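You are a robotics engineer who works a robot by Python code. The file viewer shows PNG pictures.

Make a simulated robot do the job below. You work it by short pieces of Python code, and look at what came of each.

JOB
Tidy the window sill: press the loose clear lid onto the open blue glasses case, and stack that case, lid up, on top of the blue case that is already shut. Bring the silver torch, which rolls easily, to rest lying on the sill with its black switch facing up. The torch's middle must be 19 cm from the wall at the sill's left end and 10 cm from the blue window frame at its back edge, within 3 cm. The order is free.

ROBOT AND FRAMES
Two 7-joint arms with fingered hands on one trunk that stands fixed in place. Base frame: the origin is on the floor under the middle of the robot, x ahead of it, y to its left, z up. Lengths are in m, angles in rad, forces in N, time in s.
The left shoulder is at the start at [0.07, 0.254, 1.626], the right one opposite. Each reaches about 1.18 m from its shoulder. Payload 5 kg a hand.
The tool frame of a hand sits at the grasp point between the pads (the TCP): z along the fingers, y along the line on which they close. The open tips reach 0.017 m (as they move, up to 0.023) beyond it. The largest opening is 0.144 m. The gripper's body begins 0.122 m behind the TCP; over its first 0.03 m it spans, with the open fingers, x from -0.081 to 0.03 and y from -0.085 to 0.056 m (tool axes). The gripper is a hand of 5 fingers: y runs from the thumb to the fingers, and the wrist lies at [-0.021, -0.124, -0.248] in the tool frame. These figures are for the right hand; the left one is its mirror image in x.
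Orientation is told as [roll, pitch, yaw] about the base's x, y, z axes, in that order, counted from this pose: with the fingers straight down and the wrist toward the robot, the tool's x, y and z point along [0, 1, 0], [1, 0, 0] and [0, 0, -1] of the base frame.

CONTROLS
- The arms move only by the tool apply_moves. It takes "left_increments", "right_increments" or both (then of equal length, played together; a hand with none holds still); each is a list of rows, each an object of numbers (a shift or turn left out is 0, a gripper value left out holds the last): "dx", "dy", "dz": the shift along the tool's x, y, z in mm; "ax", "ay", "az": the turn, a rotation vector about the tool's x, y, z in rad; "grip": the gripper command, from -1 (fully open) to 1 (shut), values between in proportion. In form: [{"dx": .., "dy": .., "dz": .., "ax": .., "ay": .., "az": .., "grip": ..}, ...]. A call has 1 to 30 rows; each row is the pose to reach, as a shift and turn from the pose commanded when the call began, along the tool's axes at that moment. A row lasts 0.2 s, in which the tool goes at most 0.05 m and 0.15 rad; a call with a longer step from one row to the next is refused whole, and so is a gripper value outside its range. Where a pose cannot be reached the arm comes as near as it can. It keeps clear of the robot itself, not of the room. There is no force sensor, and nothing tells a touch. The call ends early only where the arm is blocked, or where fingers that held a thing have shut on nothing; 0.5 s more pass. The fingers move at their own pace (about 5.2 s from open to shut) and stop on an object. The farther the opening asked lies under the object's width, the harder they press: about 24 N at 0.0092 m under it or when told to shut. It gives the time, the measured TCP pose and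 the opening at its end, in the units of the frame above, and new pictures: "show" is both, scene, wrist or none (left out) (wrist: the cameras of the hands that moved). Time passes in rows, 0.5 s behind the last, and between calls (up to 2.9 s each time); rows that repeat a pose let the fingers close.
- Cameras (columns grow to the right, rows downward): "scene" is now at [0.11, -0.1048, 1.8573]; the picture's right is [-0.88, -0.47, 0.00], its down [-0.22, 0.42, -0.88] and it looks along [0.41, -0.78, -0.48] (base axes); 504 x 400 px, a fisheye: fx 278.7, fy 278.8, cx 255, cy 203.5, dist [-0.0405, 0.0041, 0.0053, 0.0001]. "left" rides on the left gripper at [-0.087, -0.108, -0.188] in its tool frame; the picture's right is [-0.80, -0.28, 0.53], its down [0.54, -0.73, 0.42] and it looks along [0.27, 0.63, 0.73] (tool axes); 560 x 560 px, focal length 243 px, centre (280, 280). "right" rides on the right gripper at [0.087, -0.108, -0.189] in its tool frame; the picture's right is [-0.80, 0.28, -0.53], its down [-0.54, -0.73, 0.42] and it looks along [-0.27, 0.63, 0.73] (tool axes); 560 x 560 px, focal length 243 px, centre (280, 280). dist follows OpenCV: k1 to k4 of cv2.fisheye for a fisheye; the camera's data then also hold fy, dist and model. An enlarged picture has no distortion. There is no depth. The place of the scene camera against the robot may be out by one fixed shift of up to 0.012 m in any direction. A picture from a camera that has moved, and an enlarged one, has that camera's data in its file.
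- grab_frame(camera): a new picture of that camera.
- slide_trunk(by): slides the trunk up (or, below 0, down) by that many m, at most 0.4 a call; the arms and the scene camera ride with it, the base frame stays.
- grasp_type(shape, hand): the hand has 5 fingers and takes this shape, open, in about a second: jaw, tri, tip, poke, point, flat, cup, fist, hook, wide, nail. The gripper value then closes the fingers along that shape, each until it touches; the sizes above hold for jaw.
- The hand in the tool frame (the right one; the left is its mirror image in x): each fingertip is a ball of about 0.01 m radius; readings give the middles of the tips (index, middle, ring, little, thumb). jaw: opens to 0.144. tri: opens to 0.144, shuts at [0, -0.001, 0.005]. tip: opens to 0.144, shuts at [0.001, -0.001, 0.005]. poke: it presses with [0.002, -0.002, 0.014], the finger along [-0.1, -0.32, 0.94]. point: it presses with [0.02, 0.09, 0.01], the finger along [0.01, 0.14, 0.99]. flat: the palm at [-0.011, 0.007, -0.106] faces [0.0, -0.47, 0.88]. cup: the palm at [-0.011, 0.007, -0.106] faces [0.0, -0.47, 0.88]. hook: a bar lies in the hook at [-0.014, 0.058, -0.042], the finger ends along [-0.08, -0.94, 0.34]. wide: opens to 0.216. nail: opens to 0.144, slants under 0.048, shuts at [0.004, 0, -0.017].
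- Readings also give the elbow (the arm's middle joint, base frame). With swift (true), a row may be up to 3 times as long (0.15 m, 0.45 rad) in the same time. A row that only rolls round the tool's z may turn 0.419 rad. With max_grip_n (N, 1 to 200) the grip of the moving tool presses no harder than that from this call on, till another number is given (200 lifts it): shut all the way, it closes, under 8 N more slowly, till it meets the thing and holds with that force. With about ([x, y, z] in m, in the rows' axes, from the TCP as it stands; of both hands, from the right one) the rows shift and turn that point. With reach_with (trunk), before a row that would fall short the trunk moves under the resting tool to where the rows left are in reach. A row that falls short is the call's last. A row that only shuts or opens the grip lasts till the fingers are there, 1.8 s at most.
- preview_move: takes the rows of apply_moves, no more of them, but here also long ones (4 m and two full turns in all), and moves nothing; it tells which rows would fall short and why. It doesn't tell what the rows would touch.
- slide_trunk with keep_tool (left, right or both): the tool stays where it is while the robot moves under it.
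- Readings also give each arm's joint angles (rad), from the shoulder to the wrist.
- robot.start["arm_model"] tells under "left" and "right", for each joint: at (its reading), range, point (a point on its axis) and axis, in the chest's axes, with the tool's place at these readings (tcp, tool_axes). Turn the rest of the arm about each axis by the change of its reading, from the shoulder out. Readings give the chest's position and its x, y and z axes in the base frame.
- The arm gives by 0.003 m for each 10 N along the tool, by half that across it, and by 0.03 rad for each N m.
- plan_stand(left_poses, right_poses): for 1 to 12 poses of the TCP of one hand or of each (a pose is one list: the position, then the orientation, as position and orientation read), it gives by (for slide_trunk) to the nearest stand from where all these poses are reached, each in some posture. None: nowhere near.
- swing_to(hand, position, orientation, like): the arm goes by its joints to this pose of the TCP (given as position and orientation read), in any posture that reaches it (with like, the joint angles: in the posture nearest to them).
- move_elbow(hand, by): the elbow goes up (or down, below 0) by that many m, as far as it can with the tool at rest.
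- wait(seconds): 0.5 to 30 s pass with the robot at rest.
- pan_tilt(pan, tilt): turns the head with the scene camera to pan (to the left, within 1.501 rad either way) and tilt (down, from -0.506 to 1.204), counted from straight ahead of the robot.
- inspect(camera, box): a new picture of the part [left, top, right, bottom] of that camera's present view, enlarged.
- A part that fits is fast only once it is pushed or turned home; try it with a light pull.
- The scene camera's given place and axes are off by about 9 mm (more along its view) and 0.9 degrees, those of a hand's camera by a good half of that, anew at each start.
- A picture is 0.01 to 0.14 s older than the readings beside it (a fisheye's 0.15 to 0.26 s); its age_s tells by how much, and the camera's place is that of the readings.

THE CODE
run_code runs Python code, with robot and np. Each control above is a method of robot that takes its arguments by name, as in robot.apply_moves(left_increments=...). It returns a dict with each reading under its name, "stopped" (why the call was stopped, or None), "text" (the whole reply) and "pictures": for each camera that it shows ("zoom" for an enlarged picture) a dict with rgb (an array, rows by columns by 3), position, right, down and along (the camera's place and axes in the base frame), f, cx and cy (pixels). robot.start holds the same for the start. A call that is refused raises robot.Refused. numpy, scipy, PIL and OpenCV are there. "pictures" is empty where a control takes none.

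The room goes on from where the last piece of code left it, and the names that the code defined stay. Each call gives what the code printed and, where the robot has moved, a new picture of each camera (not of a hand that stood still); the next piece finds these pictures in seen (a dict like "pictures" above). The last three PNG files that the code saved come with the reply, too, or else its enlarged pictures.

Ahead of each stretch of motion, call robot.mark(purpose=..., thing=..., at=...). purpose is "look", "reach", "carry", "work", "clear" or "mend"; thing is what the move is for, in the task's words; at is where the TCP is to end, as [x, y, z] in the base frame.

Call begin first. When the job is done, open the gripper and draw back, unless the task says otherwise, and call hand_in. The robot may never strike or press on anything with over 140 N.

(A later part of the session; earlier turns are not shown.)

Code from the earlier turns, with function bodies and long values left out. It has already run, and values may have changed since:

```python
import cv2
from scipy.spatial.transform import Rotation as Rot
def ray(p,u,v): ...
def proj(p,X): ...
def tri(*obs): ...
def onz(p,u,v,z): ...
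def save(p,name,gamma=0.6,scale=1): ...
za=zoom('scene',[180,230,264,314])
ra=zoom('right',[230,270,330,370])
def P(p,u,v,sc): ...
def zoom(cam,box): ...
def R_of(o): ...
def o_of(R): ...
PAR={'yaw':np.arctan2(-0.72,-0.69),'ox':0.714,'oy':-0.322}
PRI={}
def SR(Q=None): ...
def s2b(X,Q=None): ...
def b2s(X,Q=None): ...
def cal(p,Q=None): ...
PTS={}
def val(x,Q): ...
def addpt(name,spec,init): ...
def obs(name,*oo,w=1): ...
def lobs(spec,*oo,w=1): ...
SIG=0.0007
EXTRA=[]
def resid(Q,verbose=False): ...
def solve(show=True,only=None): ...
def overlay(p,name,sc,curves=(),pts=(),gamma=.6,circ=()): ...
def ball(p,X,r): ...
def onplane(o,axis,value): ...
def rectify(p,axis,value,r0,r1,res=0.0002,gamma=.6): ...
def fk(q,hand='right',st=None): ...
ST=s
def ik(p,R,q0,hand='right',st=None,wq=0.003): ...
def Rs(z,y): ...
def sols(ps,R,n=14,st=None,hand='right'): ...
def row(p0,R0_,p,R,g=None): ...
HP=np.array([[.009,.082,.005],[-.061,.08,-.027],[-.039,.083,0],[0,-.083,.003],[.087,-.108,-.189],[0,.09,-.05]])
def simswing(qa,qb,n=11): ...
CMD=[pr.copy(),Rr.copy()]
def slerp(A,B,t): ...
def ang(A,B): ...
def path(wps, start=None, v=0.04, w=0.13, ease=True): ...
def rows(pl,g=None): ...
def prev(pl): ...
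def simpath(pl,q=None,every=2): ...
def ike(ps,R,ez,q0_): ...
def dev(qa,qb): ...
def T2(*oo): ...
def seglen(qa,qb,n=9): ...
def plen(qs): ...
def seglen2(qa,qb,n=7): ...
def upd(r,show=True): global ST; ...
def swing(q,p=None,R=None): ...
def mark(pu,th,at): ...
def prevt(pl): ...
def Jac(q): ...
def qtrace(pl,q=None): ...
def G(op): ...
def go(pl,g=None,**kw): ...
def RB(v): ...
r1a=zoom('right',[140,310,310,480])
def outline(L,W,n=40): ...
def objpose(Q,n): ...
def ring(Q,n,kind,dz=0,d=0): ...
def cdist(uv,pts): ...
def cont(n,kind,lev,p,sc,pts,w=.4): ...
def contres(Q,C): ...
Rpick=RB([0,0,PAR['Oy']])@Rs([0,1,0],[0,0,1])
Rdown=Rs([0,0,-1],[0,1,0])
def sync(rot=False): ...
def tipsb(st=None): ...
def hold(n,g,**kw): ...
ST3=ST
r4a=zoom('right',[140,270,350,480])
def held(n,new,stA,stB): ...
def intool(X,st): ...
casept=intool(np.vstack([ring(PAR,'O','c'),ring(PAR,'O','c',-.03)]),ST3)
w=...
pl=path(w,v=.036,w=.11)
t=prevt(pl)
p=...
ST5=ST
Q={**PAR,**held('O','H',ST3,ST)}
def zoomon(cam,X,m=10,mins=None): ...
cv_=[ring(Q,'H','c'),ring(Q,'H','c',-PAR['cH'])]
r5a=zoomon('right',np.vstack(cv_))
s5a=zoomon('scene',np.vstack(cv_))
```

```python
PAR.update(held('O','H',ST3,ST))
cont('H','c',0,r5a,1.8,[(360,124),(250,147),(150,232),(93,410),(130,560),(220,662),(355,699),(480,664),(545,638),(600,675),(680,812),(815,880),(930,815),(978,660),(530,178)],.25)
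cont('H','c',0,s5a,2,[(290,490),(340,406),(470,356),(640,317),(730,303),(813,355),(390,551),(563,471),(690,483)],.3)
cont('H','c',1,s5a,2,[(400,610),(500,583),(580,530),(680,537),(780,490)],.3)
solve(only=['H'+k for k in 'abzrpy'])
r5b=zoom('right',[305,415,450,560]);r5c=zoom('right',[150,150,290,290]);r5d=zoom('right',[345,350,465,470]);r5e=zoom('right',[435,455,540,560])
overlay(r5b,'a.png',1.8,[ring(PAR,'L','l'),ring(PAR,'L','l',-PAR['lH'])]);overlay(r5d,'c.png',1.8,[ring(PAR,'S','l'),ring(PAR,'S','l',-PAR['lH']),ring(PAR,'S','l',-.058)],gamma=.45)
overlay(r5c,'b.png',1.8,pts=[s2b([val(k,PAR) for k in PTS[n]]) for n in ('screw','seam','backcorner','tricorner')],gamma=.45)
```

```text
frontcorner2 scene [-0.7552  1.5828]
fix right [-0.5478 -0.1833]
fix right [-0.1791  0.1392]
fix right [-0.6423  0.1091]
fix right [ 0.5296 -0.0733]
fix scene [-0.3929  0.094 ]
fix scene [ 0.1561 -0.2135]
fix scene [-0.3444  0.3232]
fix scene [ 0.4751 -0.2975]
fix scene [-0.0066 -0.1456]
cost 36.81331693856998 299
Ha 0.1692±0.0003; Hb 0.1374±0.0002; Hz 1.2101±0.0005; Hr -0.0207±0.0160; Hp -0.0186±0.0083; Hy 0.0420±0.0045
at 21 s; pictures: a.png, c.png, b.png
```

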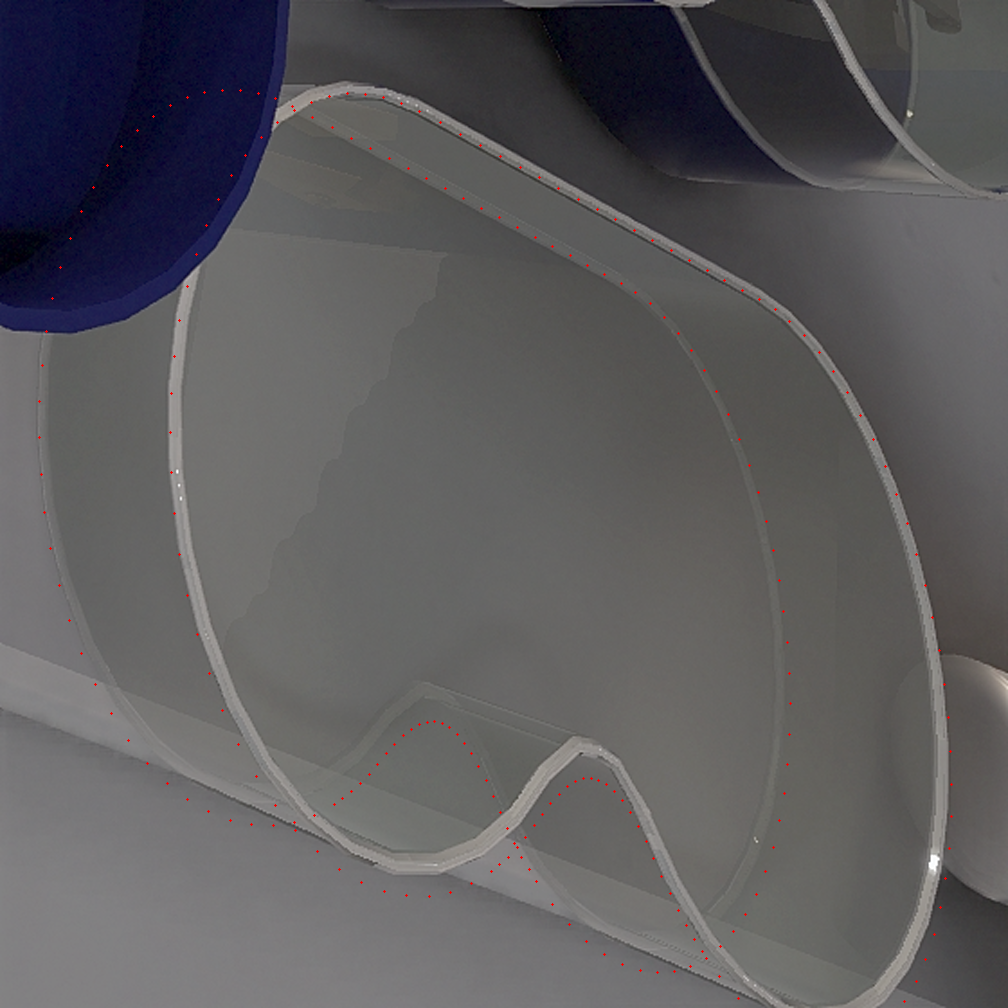

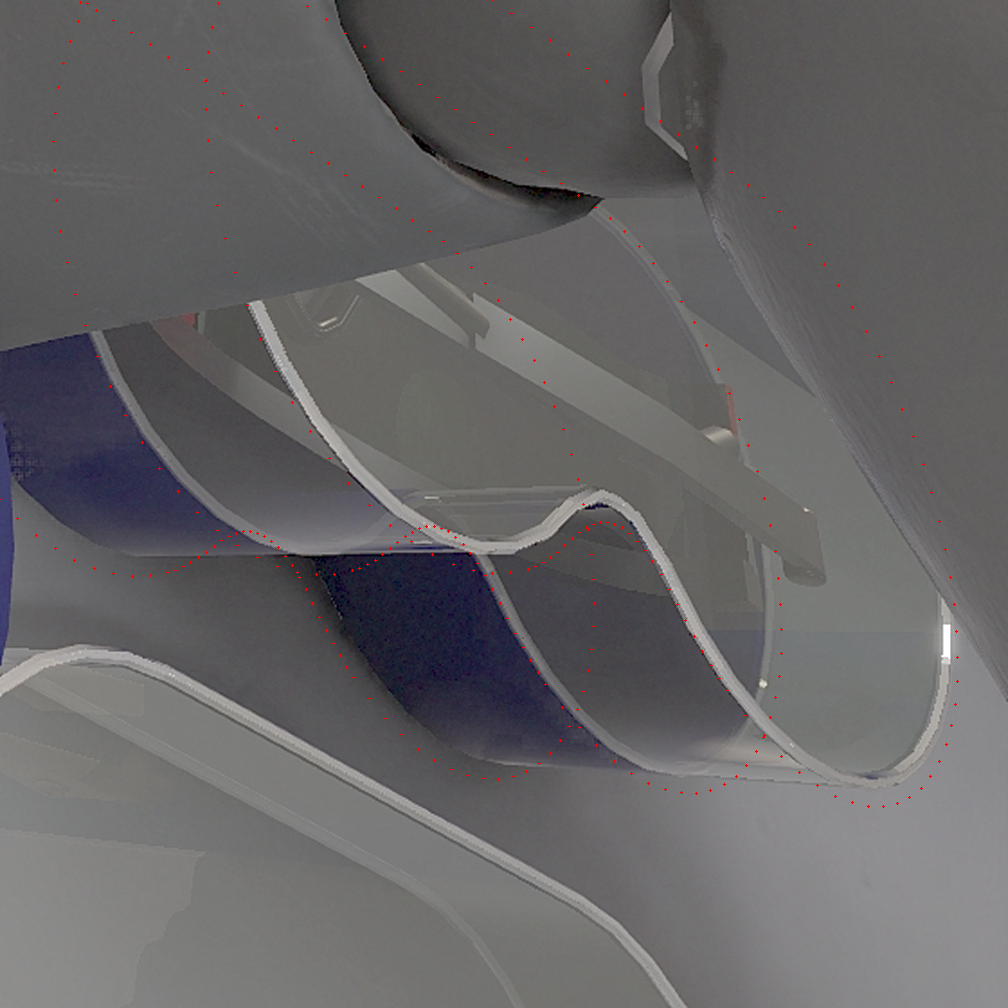

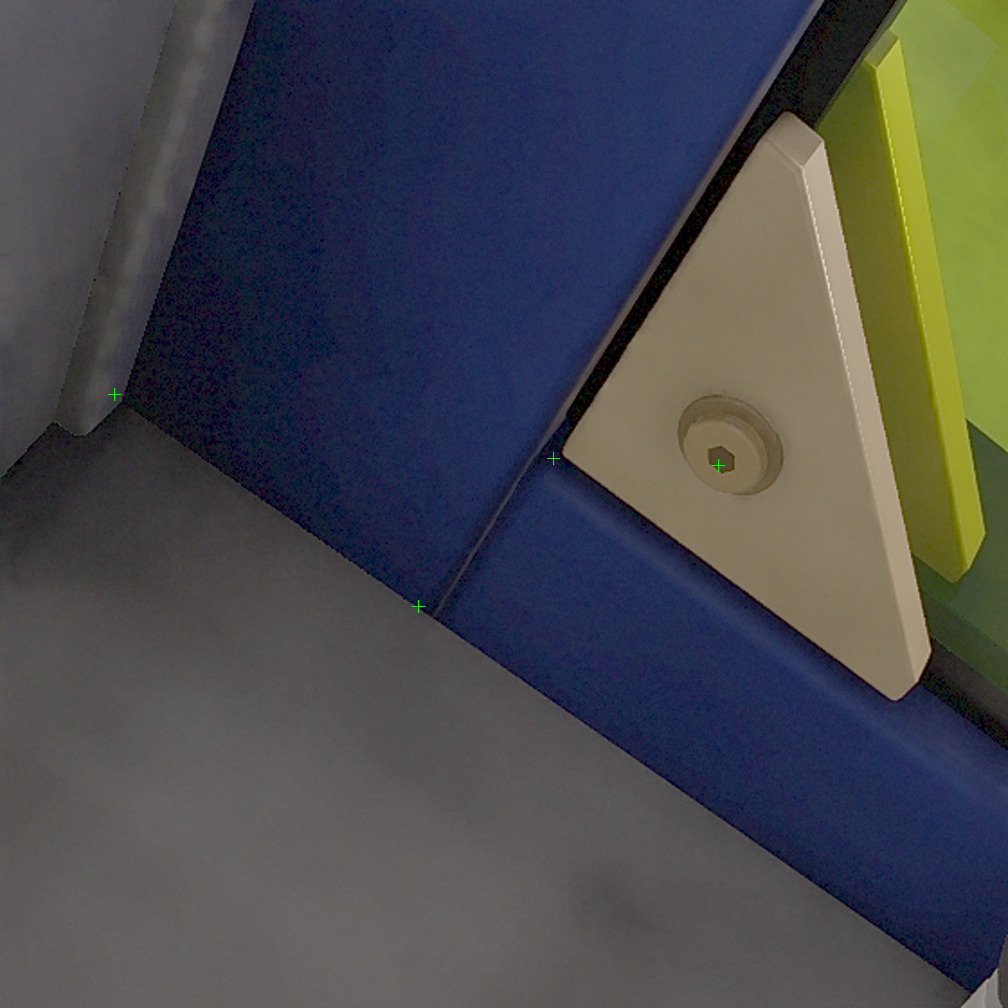

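```python
VIEWS={}
def vkey(p): return p['cam']+str(np.round(p['position'],4).tolist())
def addview(p):
    k=vkey(p)
    if k not in VIEWS:
        n='v%d'%len(VIEWS);VIEWS[k]=n
        for c in 'xyz':
            PAR[n+'r'+c]=0.;PRI[n+'r'+c]=(0,.0013)
def cal(p,Q=None):
    Q=Q or PAR;c=p['cam'];R=np.stack([p['right'],p['down'],p['along']],1)
    t=np.array(p['position'])+R@[Q[c+'tx'],Q[c+'ty'],Q[c+'tz']]
    rv=np.array([Q[c+'rx'],Q[c+'ry'],Q[c+'rz']]);n=VIEWS.get(vkey(p))
    if n and n+'rx' in Q: rv=rv+[Q[n+'rx'],Q[n+'ry'],Q[n+'rz']]
    R=R@cv2.Rodrigues(rv)[0]
    q=dict(p);q.update(position=t,right=R[:,0],down=R[:,1],along=R[:,2]);return q
for p in (ra,r1a,r5a): addview(p)
obs('screw',P(r5c,721,459,1.8),P(s5a,304,186,2),w=.7);obs('seam',P(r5c,435,617,1.8),P(s5a,277,331,2),w=.5);obs('tricorner',P(r5c,562,454,1.8),w=.5);obs('backcorner',P(r5c,124,400,1.8),w=.4)
lobs((None,'bf','zs'),P(r5c,968,991,1.8),w=.5)
cont('L','l',0,r5b,1.8,[(168,420),(190,610),(270,790),(410,874),(500,843),(585,754),(660,870),(735,980),(900,985),(947,780),(895,480),(790,311),(600,205),(400,91)],.25)
cont('L','l',1,r5b,1.8,[(37,420),(60,580),(110,690),(425,697),(530,863),(787,700),(750,450),(640,283),(450,182)],.2)
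cont('S','l',0,r5d,1.8,[(252,320),(330,455),(420,533),(500,555),(595,503),(680,620),(770,735),(875,786),(950,680)],.25)
cont('S','l',1,r5d,1.8,[(93,345),(170,478),(250,538),(490,595),(570,715),(640,765),(774,600),(685,305)],.2)
cont('L','l',0,s5a,2,[(873,470),(920,388),(930,540)],.3)
PAR['sH']=.058
def sres(Q,C):
    o=[]
    for p,sc,pts in ((r5d,1.8,[(20,485),(70,535),(345,620),(410,725)]),(za,2,[(250,515),(290,535),(495,474),(700,447)]),(ra,1.8,[(517,240),(570,390),(640,447),(662,500),(650,590),(700,735)])):
        o+=list(cdist(proj(C(p),ring(Q,'S','c',Q['zs']-Q['Sz']+.0007)),(np.array(pts,float)+.5)/sc-.5)/p['f']/SIG*.25)
    o.append((Q['Lz']-Q['lH']-Q['zs']-.0005)/.001)
    return o
EXTRA[:]=[contres,sres]
solve()
```

```text
frontcorner scene [-0.6946  2.1171]
seam scene [ 2.6573 -0.6988]
seam right [-1.7178 -0.323 ]
seam2 scene [-1.571   0.8815]
fix right [-0.74   -0.3293]
fix right [-0.3839 -0.0181]
fix right [-0.863  -0.0583]
fix right [ 0.3963 -0.5426]
fix scene [-0.481   0.1433]
fix scene [ 0.0522 -0.1562]
fix scene [-0.462   0.3874]
fix scene [ 0.3802 -0.3795]
fix scene [-0.1524 -0.1791]
cost 50.071761790230816 379
yaw -2.3571±0.0013; ox 0.7012±0.0009; oy -0.3298±0.0008; scenerx -0.0065±0.0013; scenery -0.0010±0.0014; scenerz 0.0027±0.0009; scenetx 0.0058±0.0012; scenety -0.0057±0.0013; scenetz 0.0177±0.0015; rightrx 0.0018±0.0014; rightry 0.0144±0.0017; rightrz -0.0112±0.0010; righttx -0.0035±0.0006; rightty -0.0063±0.0006; righttz 0.0022±0.0006; leftrx -0.0005±0.0043; leftry 0.0006±0.0028; leftrz 0.0029±0.0043; lefttx 0.0012±0.0027; leftty 0.0023±0.0024; lefttz -0.0048±0.0034; zl 1.1419±0.0004; abc 0.0063±0.0007; bf 0.2719±0.0007; zs 1.1558±0.0008; aseam 0.0625±0.0006; aseam2 0.8592±0.0014; asc 0.0843±0.0005; bsc 0.2691±0.0009; zsc 1.2229±0.0009; asc2 0.8391±0.0014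; zsc3 1.7102±0.0013; ztop 1.8598±0.0013; tricorner_a 0.0657±0.0006; tricorner_b 0.2727±0.0011; tricorner_z 1.2018±0.0010; tricorner2_a 0.8636±0.0043; tricorner2_b 0.2800±0.0044; tricorner2_z 1.1960±0.0035; lidnotch_a 0.3534±0.0010; lidnotch_b 0.0792±0.0033; lidnotch_z 1.1883±0.0045; shutnotch_a 0.3632±0.0010; shutnotch_b 0.1856±0.0056; shutnotch_z 1.2149±0.0053; innercorner_a 0.0158±0.0007; innercorner_b 0.0770±0.0013; innercorner_z 1.1570±0.0018; cap1_a 0.4496±0.0011; cap1_b -0.1106±0.0014; cap1_z 1.4155±0.0025; cap2_a 0.4355±0.0011; cap2_b -0.1039±0.0023; cap2_z 1.4608±0.0031; cap3_a 0.3399±0.0010; cap3_b -0.0101±0.0020; cap3_z 1.4054±0.0020; cap4_a 0.3462±0.0010; cap4_b -0.0199±0.0020; cap4_z 1.4392±0.0017; aR 0.9143±0.0018; label_a 0.6333±0.0010; label_b 0.0342±0.0008; label_z 1.1840±0.0005; temple_a 0.8540±0.0024; temple_b 0.0818±0.0020; temple_z 1.1586±0.0007; cL 0.1676±0.0006; cW 0.0848±0.0004; cH 0.0274±0.0005; lL 0.1688±0.0005; lW 0.0856±0.0004; lH 0.0263±0.0004; Oa 0.5930±0.0009; Ob 0.0097±0.0003; Oz 1.1844±0.0004; Or 1.5680±0.0069; Oy -0.0285±0.0043; La 0.3522±0.0007; Lb 0.1070±0.0004; Lz 1.1826±0.0005; Ly 0.0005±0.0044; Sa 0.3619±0.0008; Sb 0.2119±0.0005; Sz 1.2117±0.0005; Sy 0.0039±0.0054; Ha 0.1698±0.0007; Hb 0.1363±0.0005; Hz 1.2101±0.0007; Hr -0.0241±0.0171; Hp -0.0164±0.0095; Hy 0.0434±0.0047; v0rx 0.0008±0.0009; v0ry 0.0008±0.0010; v0rz 0.0003±0.0010; v1rx -0.0005±0.0011; v1ry 0.0001±0.0011; v1rz -0.0008±0.0012; v2rx -0.0001±0.0012; v2ry -0.0005±0.0012; v2rz 0.0001±0.0010; sH 0.0362±0.0000
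at 21 s; pictures: none, as the robot has not moved
```

```python
def target_for(n,t_new,R_new,st=None):
    # commanded pose that takes held object n to (t_new,R_new) in the sill frame
    st=st or ST;t,R=objpose(PAR,n);S_=SR()[0];D=S_@R_new@R.T@S_.T
    pm=np.array(st['right_position']);pn=s2b(t_new)+D@(pm-s2b(t))
    return b2s(CMD[0]+pn-pm),D@CMD[1]
tp,tR=target_for('H',[.168,.136,1.1850],Rot.from_euler('xyz',[-.01,-.005,0]).as_matrix())
print(tp);mark('carry','open blue glasses case',tp)
go(path([(tp,tR)],v=.008,w=.03),1.0);ST6=ST
Q={**PAR,**held('H','C',ST5,ST)};print({k:round(v,4) for k,v in Q.items() if k[0]=='C'})
cv_=[ring(Q,'C','c'),ring(Q,'C','c',-PAR['cH'])]
r6a=zoomon('right',np.vstack(cv_));s6a=zoomon('scene',np.vstack(cv_))
overlay(r6a,'a.png',1.8,cv_,gamma=.45);overlay(s6a,'b.png',2,cv_,gamma=.5)
```

```text
[0.1681 0.1761 1.1784]
t 22.8 stopped None tcp [0.1689 0.176  1.1771] err mm [ 0.7412 -0.0715 -1.3251] rot err [0.0024 0.0009 0.0031] open 0.0 
 q [0.286, 0.915, -0.267, 1.819, 0.365, -1.504, 1.15] elbow [ 0.5706 -0.1607  1.3535] chest [0.0073, -0.0042, 1.6256] 
 tips [[0.013, 0.0082, 0.0059], [-0.0125, 0.0107, 0.0047], [-0.0346, -0.0067, -0.0927], [-0.0518, -0.0079, -0.0998], [-0.0001, -0.0101, 0.005]]
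{"right joints allow a turn about the tool's z of": [1.92, -3.84]}
{'Ca': 0.1666, 'Cb': 0.136, 'Cz': 1.1847, 'Cr': -0.0056, 'Cp': -0.0041, 'Cy': 0.0023}
at 23 s; pictures: scene, right, a.png, b.png
```

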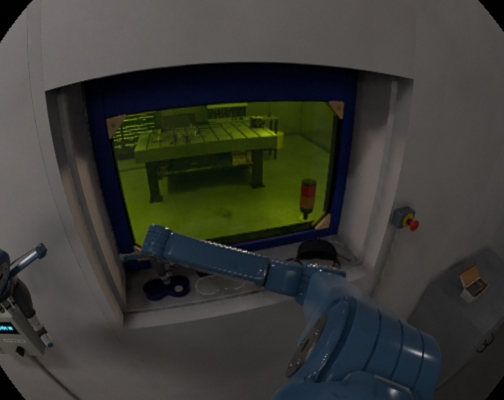

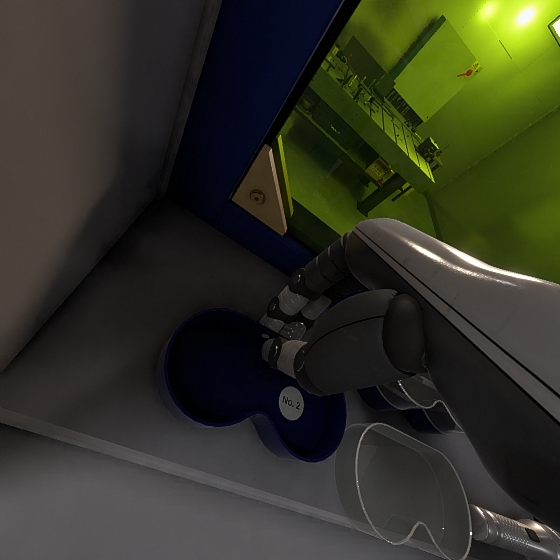

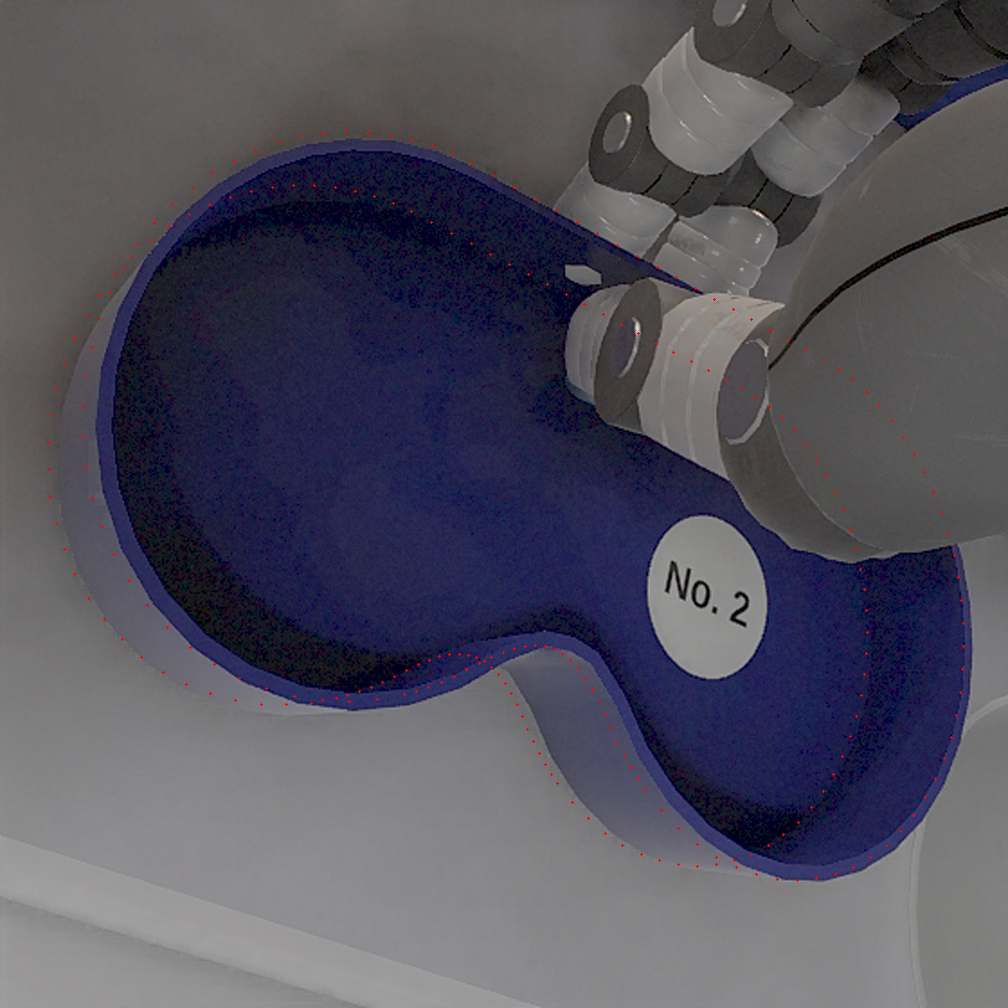

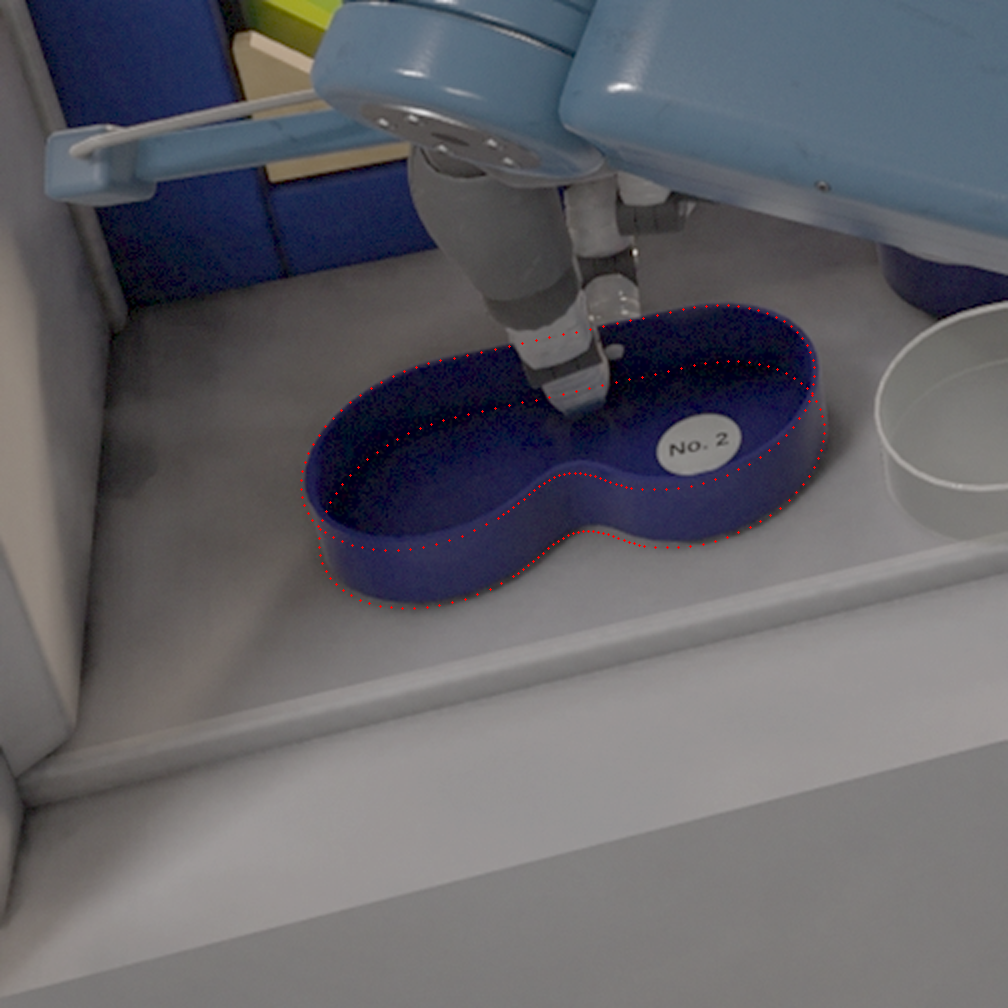

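```python
PAR.update(held('H','C',ST5,ST));PAR.pop('Cr');PAR.pop('Cp');PAR.pop('sH')
p=b2s(CMD[0]);Rdown=Rs([0,0,-1],[0,1,0])
mark('clear','open blue glasses case',[.185,.16,1.24])
hold(1,G(.016))
go(path([(p+[0,0,.035],Rdown),([.185,.16,1.24],Rdown)],v=.025),G(.04))
mark('reach','clear lid',[.352,.116,1.175])
upd(robot.grasp_type(shape='tip',hand='right'));ST7=ST
cv_=[ring(PAR,'C','c'),ring(PAR,'C','c',-PAR['cH'])]
r7a=zoomon('right',np.vstack(cv_));s7a=zoomon('scene',np.vstack(cv_))
overlay(r7a,'a.png',1.8,cv_,gamma=.45);overlay(s7a,'b.png',2,cv_,gamma=.5)
```

```text
t 24.5 stopped None tcp [0.1693 0.1765 1.175 ] err mm [ 1.165   0.3532 -3.4251] rot err [0.0004 0.001  0.0021] open 0.0186 
 q [0.286, 0.915, -0.269, 1.819, 0.365, -1.504, 1.15] elbow [ 0.5706 -0.1607  1.3535] chest [0.0075, -0.0041, 1.6256] 
 tips [[0.0118, 0.0182, 0.0048], [-0.0127, 0.0185, 0.0056], [-0.0355, -0.0089, -0.08], [-0.0514, -0.0105, -0.0901], [0.0, -0.0203, 0.0039]]
{"right joints allow a turn about the tool's z of": [1.92, -3.84]}
t 26.6 stopped None tcp [0.1889 0.1592 1.2385] err mm [ 3.9076 -0.8353 -1.5   ] rot err [-0.     -0.003  -0.0047] open 0.0413 
 q [0.281, 0.997, -0.206, 1.927, 0.475, -1.59, 1.119] elbow [ 0.592  -0.1519  1.3874] chest [0.0072, -0.0043, 1.6253] 
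 tips [[0.0115, 0.0295, 0.0047], [-0.0117, 0.0299, 0.0051], [-0.035, -0.0094, -0.0774], [-0.0513, -0.0122, -0.0879], [0.0007, -0.0319, 0.0039]]
{"right joints allow a turn about the tool's z of": [1.745, -4.014]}
t 27.5 stopped None tcp [0.1886 0.1592 1.2384] err mm [ 3.6247 -0.8356 -1.6   ] rot err [-0.     -0.003  -0.0047] open 0.136 
 q [0.281, 0.997, -0.206, 1.927, 0.475, -1.592, 1.119] elbow [ 0.592  -0.1519  1.3874] chest [0.0074, -0.0043, 1.6253] 
 tips [[0.0008, 0.0786, 0.0049], [-0.0121, -0.0041, -0.0633], [-0.035, -0.0094, -0.0774], [-0.0513, -0.0122, -0.0879], [-0.0007, -0.0815, 0.0032]]
at 28 s; pictures: scene, right, a.png, b.png
```

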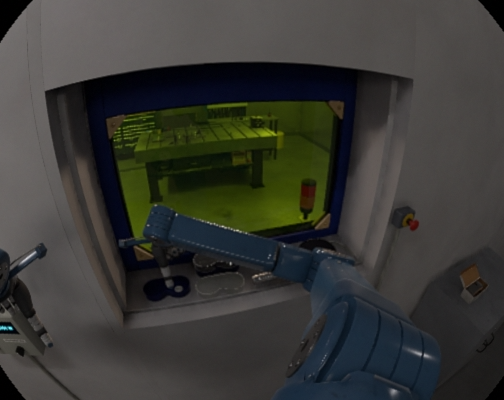

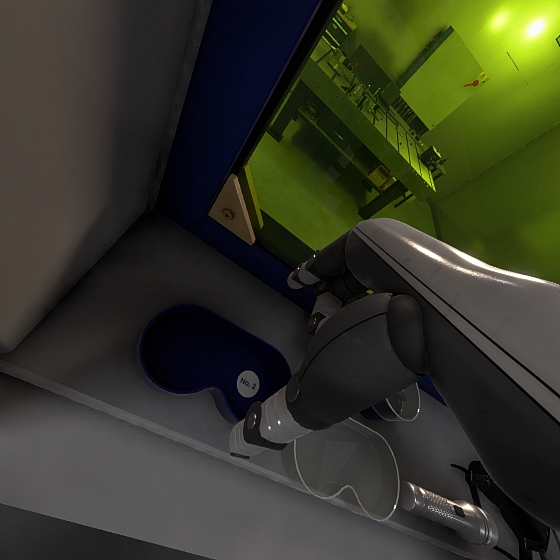

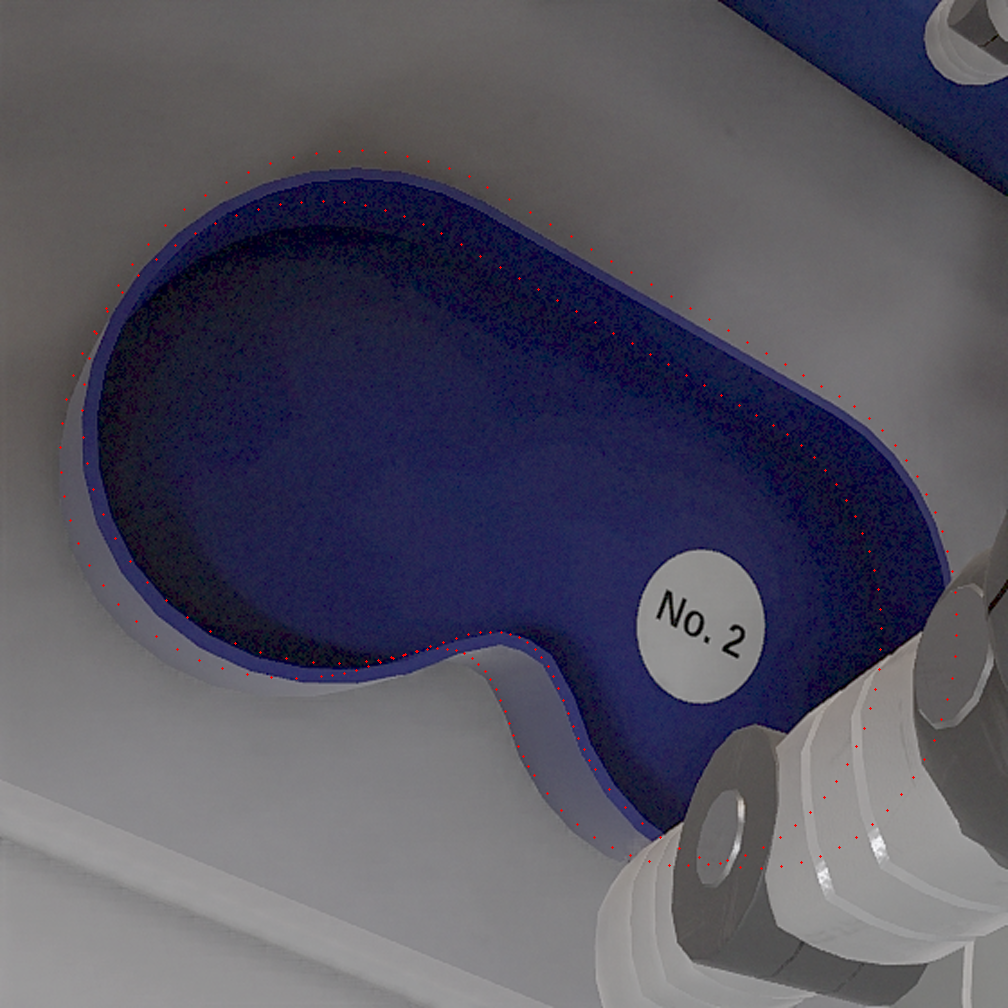

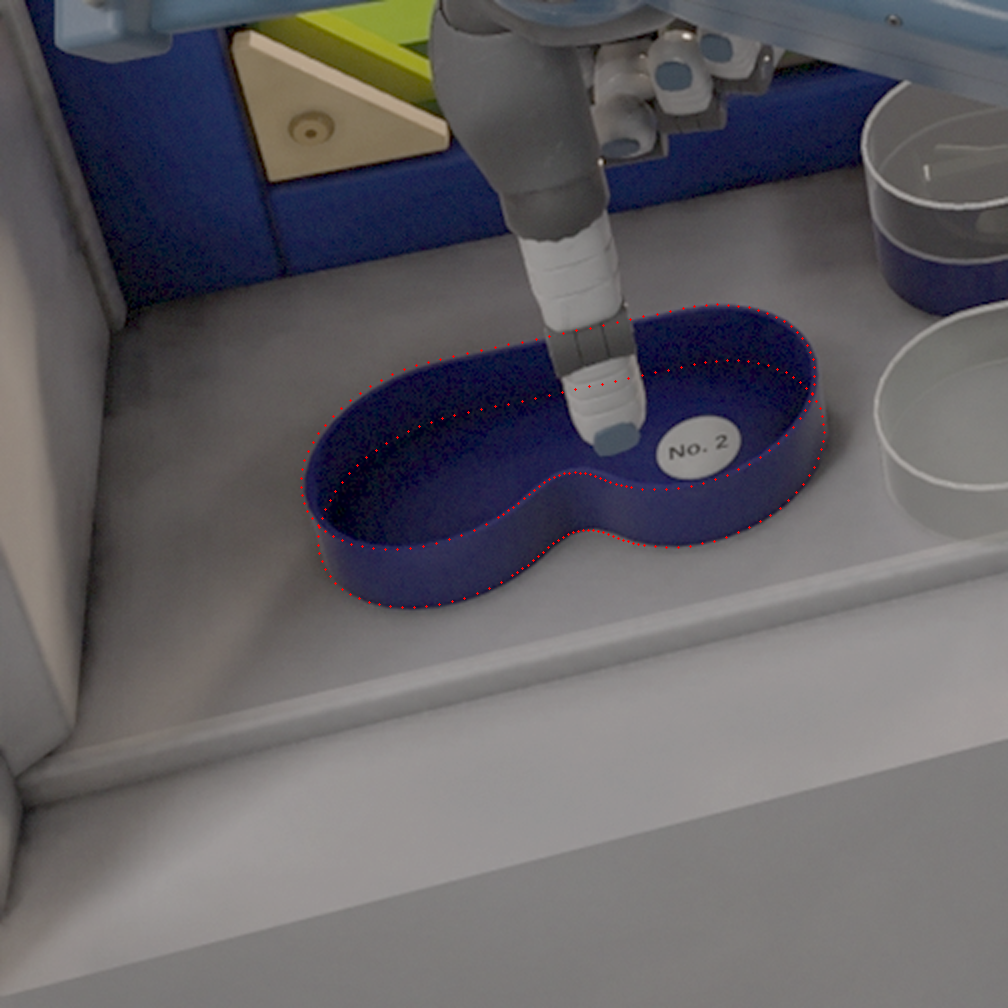

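```python
CMD[0]=CMD[0]+SR()[0]@np.array([.0021,-.0005,-.0016])
r7b=zoom('right',[275,400,405,530]);r7c=zoom('right',[390,450,500,560]);r7d=zoom('right',[140,160,270,290])
gl=[PAR['La'],.1164,1.176];mark('reach','clear lid',gl)
pl=path([([.28,.126,1.25],Rdown),([gl[0],gl[1],1.232],Rdown)],v=.022);print(len(pl),prevt(pl))
go(pl,G(.08));ST8=ST
cv_=[ring(PAR,'L','l'),ring(PAR,'L','l',-PAR['lH']),ring(PAR,'S','l')]
r8a=zoomon('right',np.vstack(cv_[:2]));s8a=zoomon('scene',np.vstack(cv_));r8c=zoomon('right',ring(PAR,'C','c'))
tp_=tipsb()[[0,4]];print(b2s(tp_))
overlay(r8a,'a.png',1.8,cv_+[ball(r8a,t,.01) for t in tp_],gamma=.5);overlay(s8a,'b.png',2,cv_+[ball(s8a,t,.01) for t in tp_],gamma=.5);overlay(r8c,'c.png',1.8,[ring(PAR,'C','c')],gamma=.45)
```

```text
10 every row is in reach
t 31.0 stopped None tcp [0.3507 0.1164 1.2318] err mm [-1.5755 -0.0056 -0.2   ] rot err [-0.     -0.005  -0.0047] open 0.0791 
 q [-0.447, 1.065, 0.445, 2.114, 0.581, -1.429, 1.056] elbow [ 0.734  -0.2492  1.4187] chest [0.0061, -0.0047, 1.6256] 
 tips [[-0.0002, 0.0503, 0.0056], [-0.0119, -0.0048, -0.067], [-0.035, -0.0094, -0.0774], [-0.052, -0.0115, -0.088], [-0.0005, -0.0506, 0.0038]]
{"right joints allow a turn about the tool's z of": [1.745, -1.92]}
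[[0.3511 0.1667 1.2262]
 [0.3509 0.0658 1.228 ]]
at 31 s; pictures: scene, right, a.png, b.png, c.png
```

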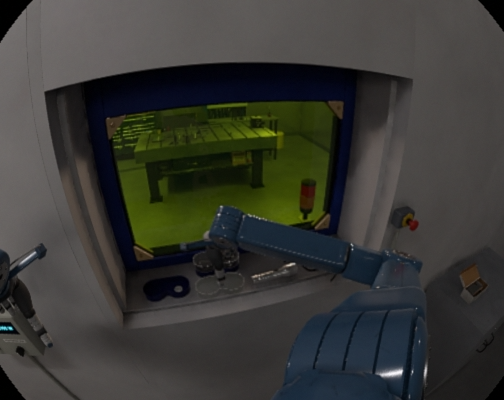

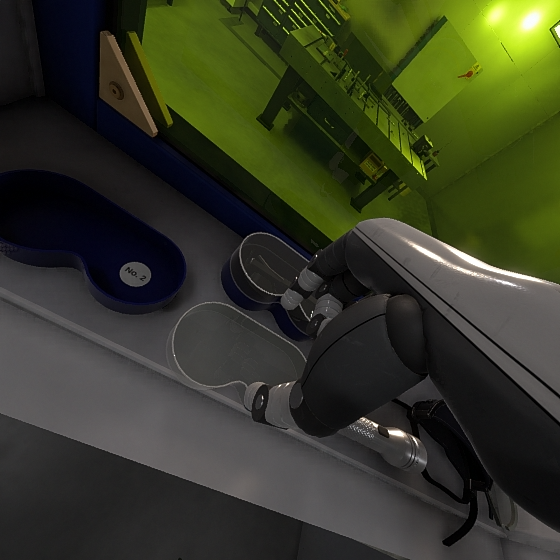

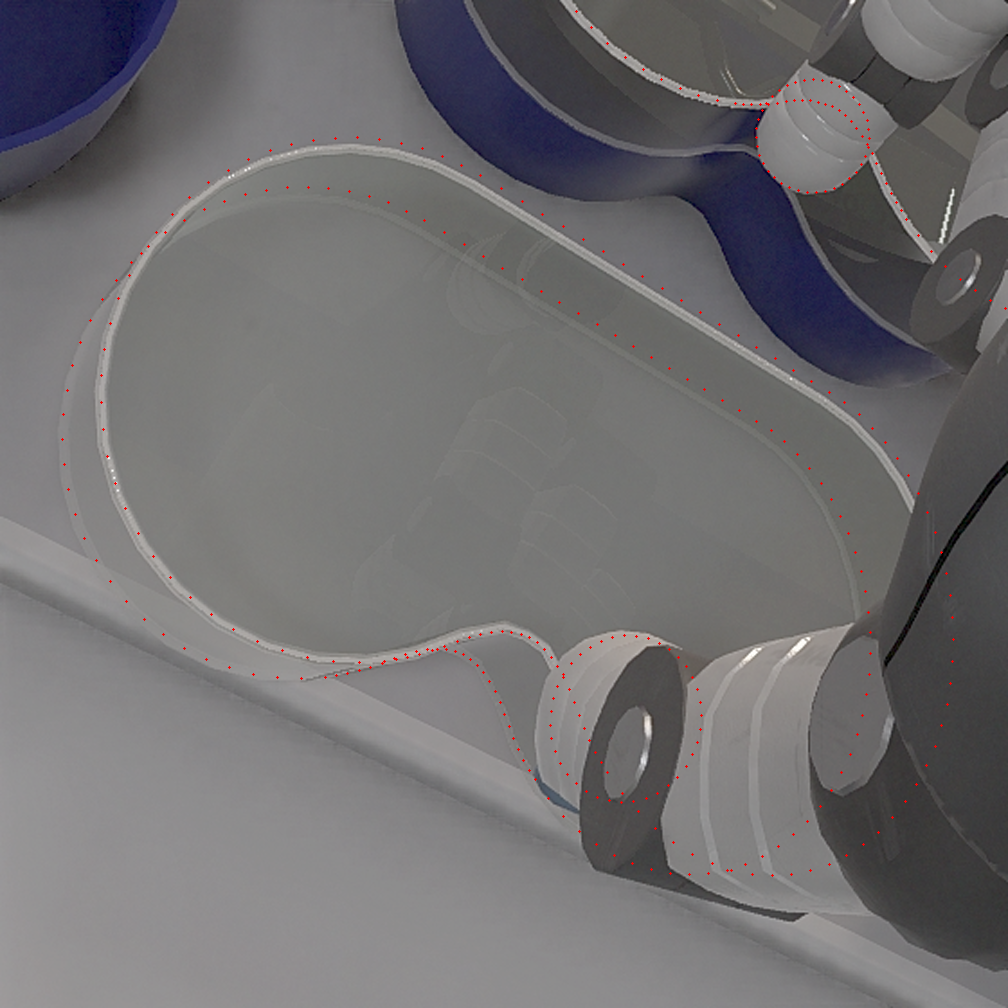

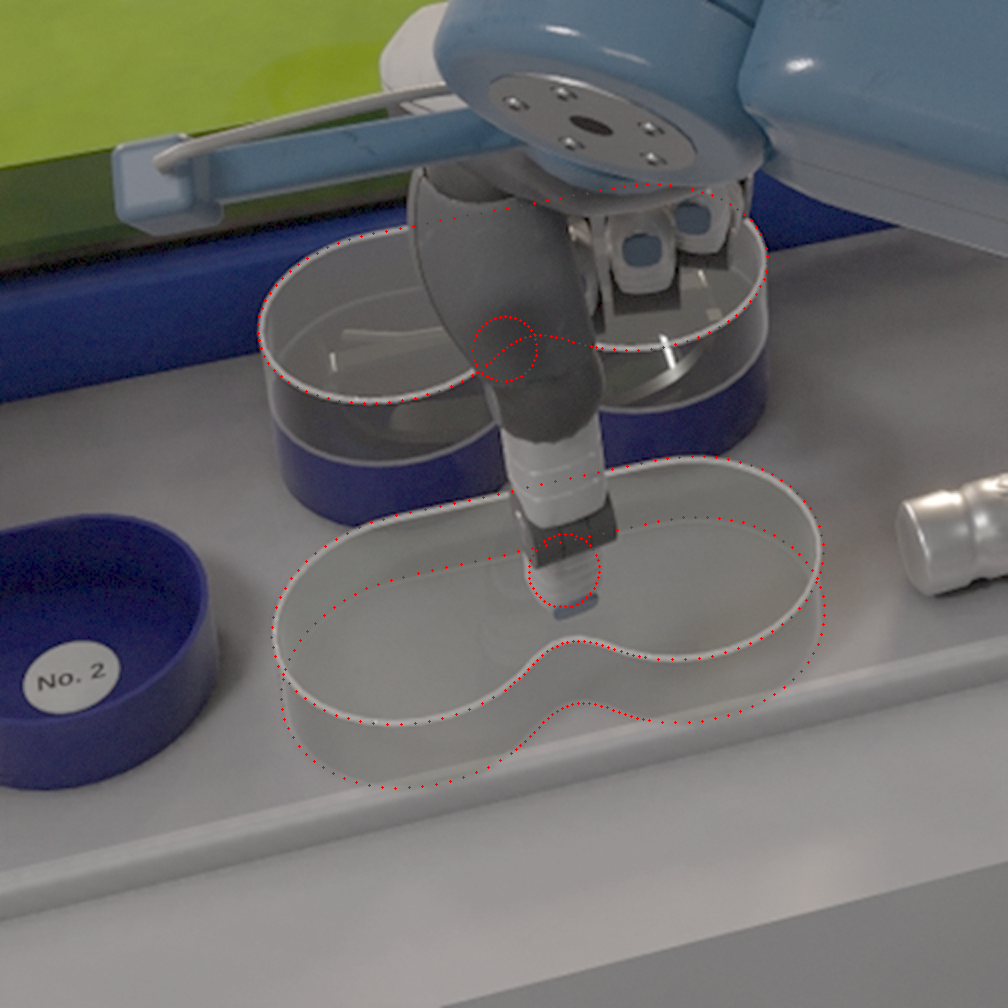

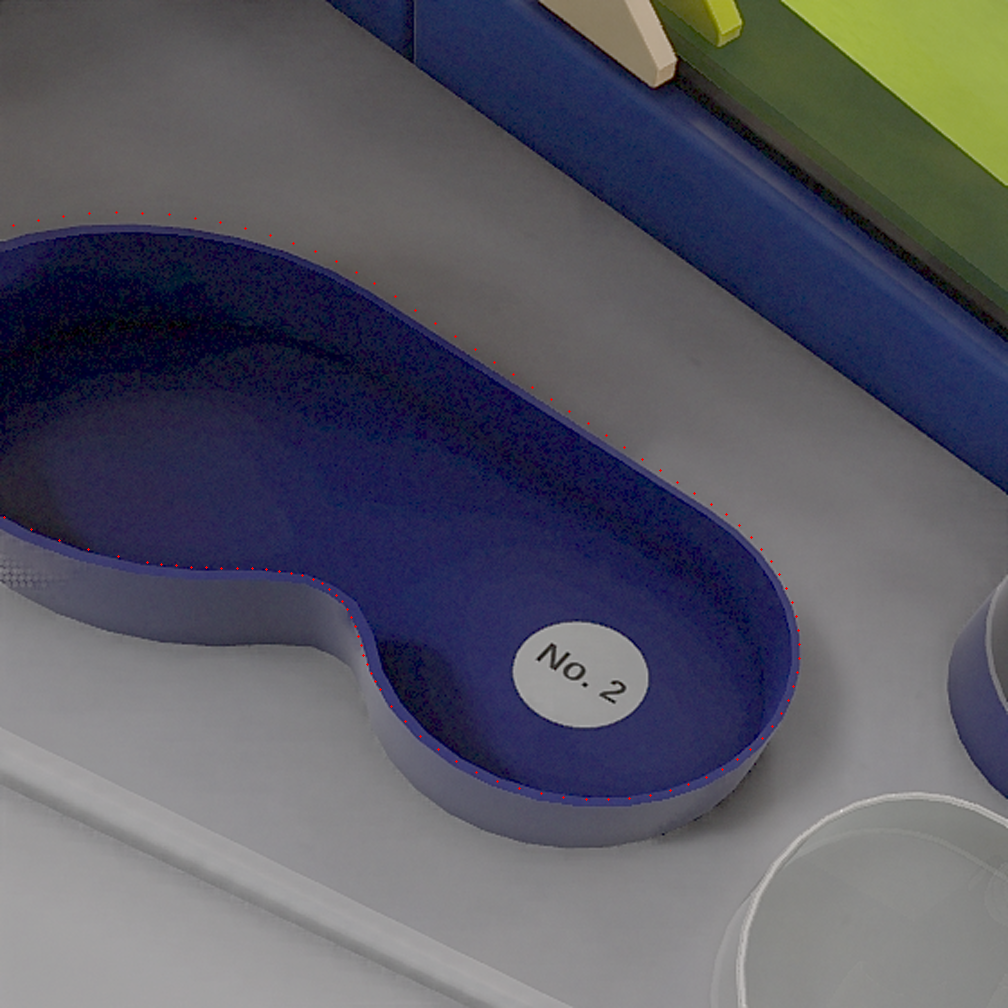

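```python
r8t=zoom('right',[335,385,440,490]);r8s=zoom('right',[210,220,330,340])
gl=[.3525,.1157,1.1762];mark('reach','clear lid',gl)
go(path([(gl,Rdown)],v=.016),G(.08));ST9=ST
r9a=zoomon('right',np.vstack(cv_[:2]))
overlay(r9a,'a.png',1.8,cv_+[ball(r9a,t,.01) for t in tipsb()[[0,4]]],gamma=.5)
hold(1,1.0);ST10=ST
r10a=zoomon('right',np.vstack(cv_[:2]));s10a=zoomon('scene',np.vstack(cv_))
overlay(r10a,'b.png',1.8,cv_,gamma=.5);overlay(s10a,'c.png',2,cv_,gamma=.5)
```

```text
t 32.7 stopped None tcp [0.3521 0.1161 1.1752] err mm [-0.4226  0.4129 -1.    ] rot err [-0.     -0.003  -0.0047] open 0.0791 
 q [-0.445, 1.026, 0.351, 2.063, 0.503, -1.342, 1.079] elbow [ 0.73  -0.262  1.404] chest [0.0067, -0.0059, 1.625] 
 tips [[-0.0002, 0.0503, 0.0056], [-0.0119, -0.0048, -0.067], [-0.035, -0.0094, -0.0774], [-0.052, -0.0115, -0.088], [-0.0005, -0.0506, 0.0038]]
{"right joints allow a turn about the tool's z of": [0.873, -4.014]}
t 34.2 stopped None tcp [0.3529 0.1162 1.1753] err mm [ 0.3552  0.4843 -0.9   ] rot err [-0.     -0.003  -0.0047] open 0.0627 
 q [-0.447, 1.026, 0.353, 2.065, 0.504, -1.344, 1.079] elbow [ 0.73  -0.262  1.404] chest [0.0068, -0.0059, 1.625] 
 tips [[0.0006, 0.0419, 0.006], [-0.013, -0.005, -0.0767], [-0.0343, -0.0107, -0.0862], [-0.0504, -0.01, -0.0954], [0.0014, -0.0427, 0.0037]]
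{"right joints allow a turn about the tool's z of": [0.873, -4.014]}
at 34 s; pictures: scene, right, a.png, b.png, c.png
```

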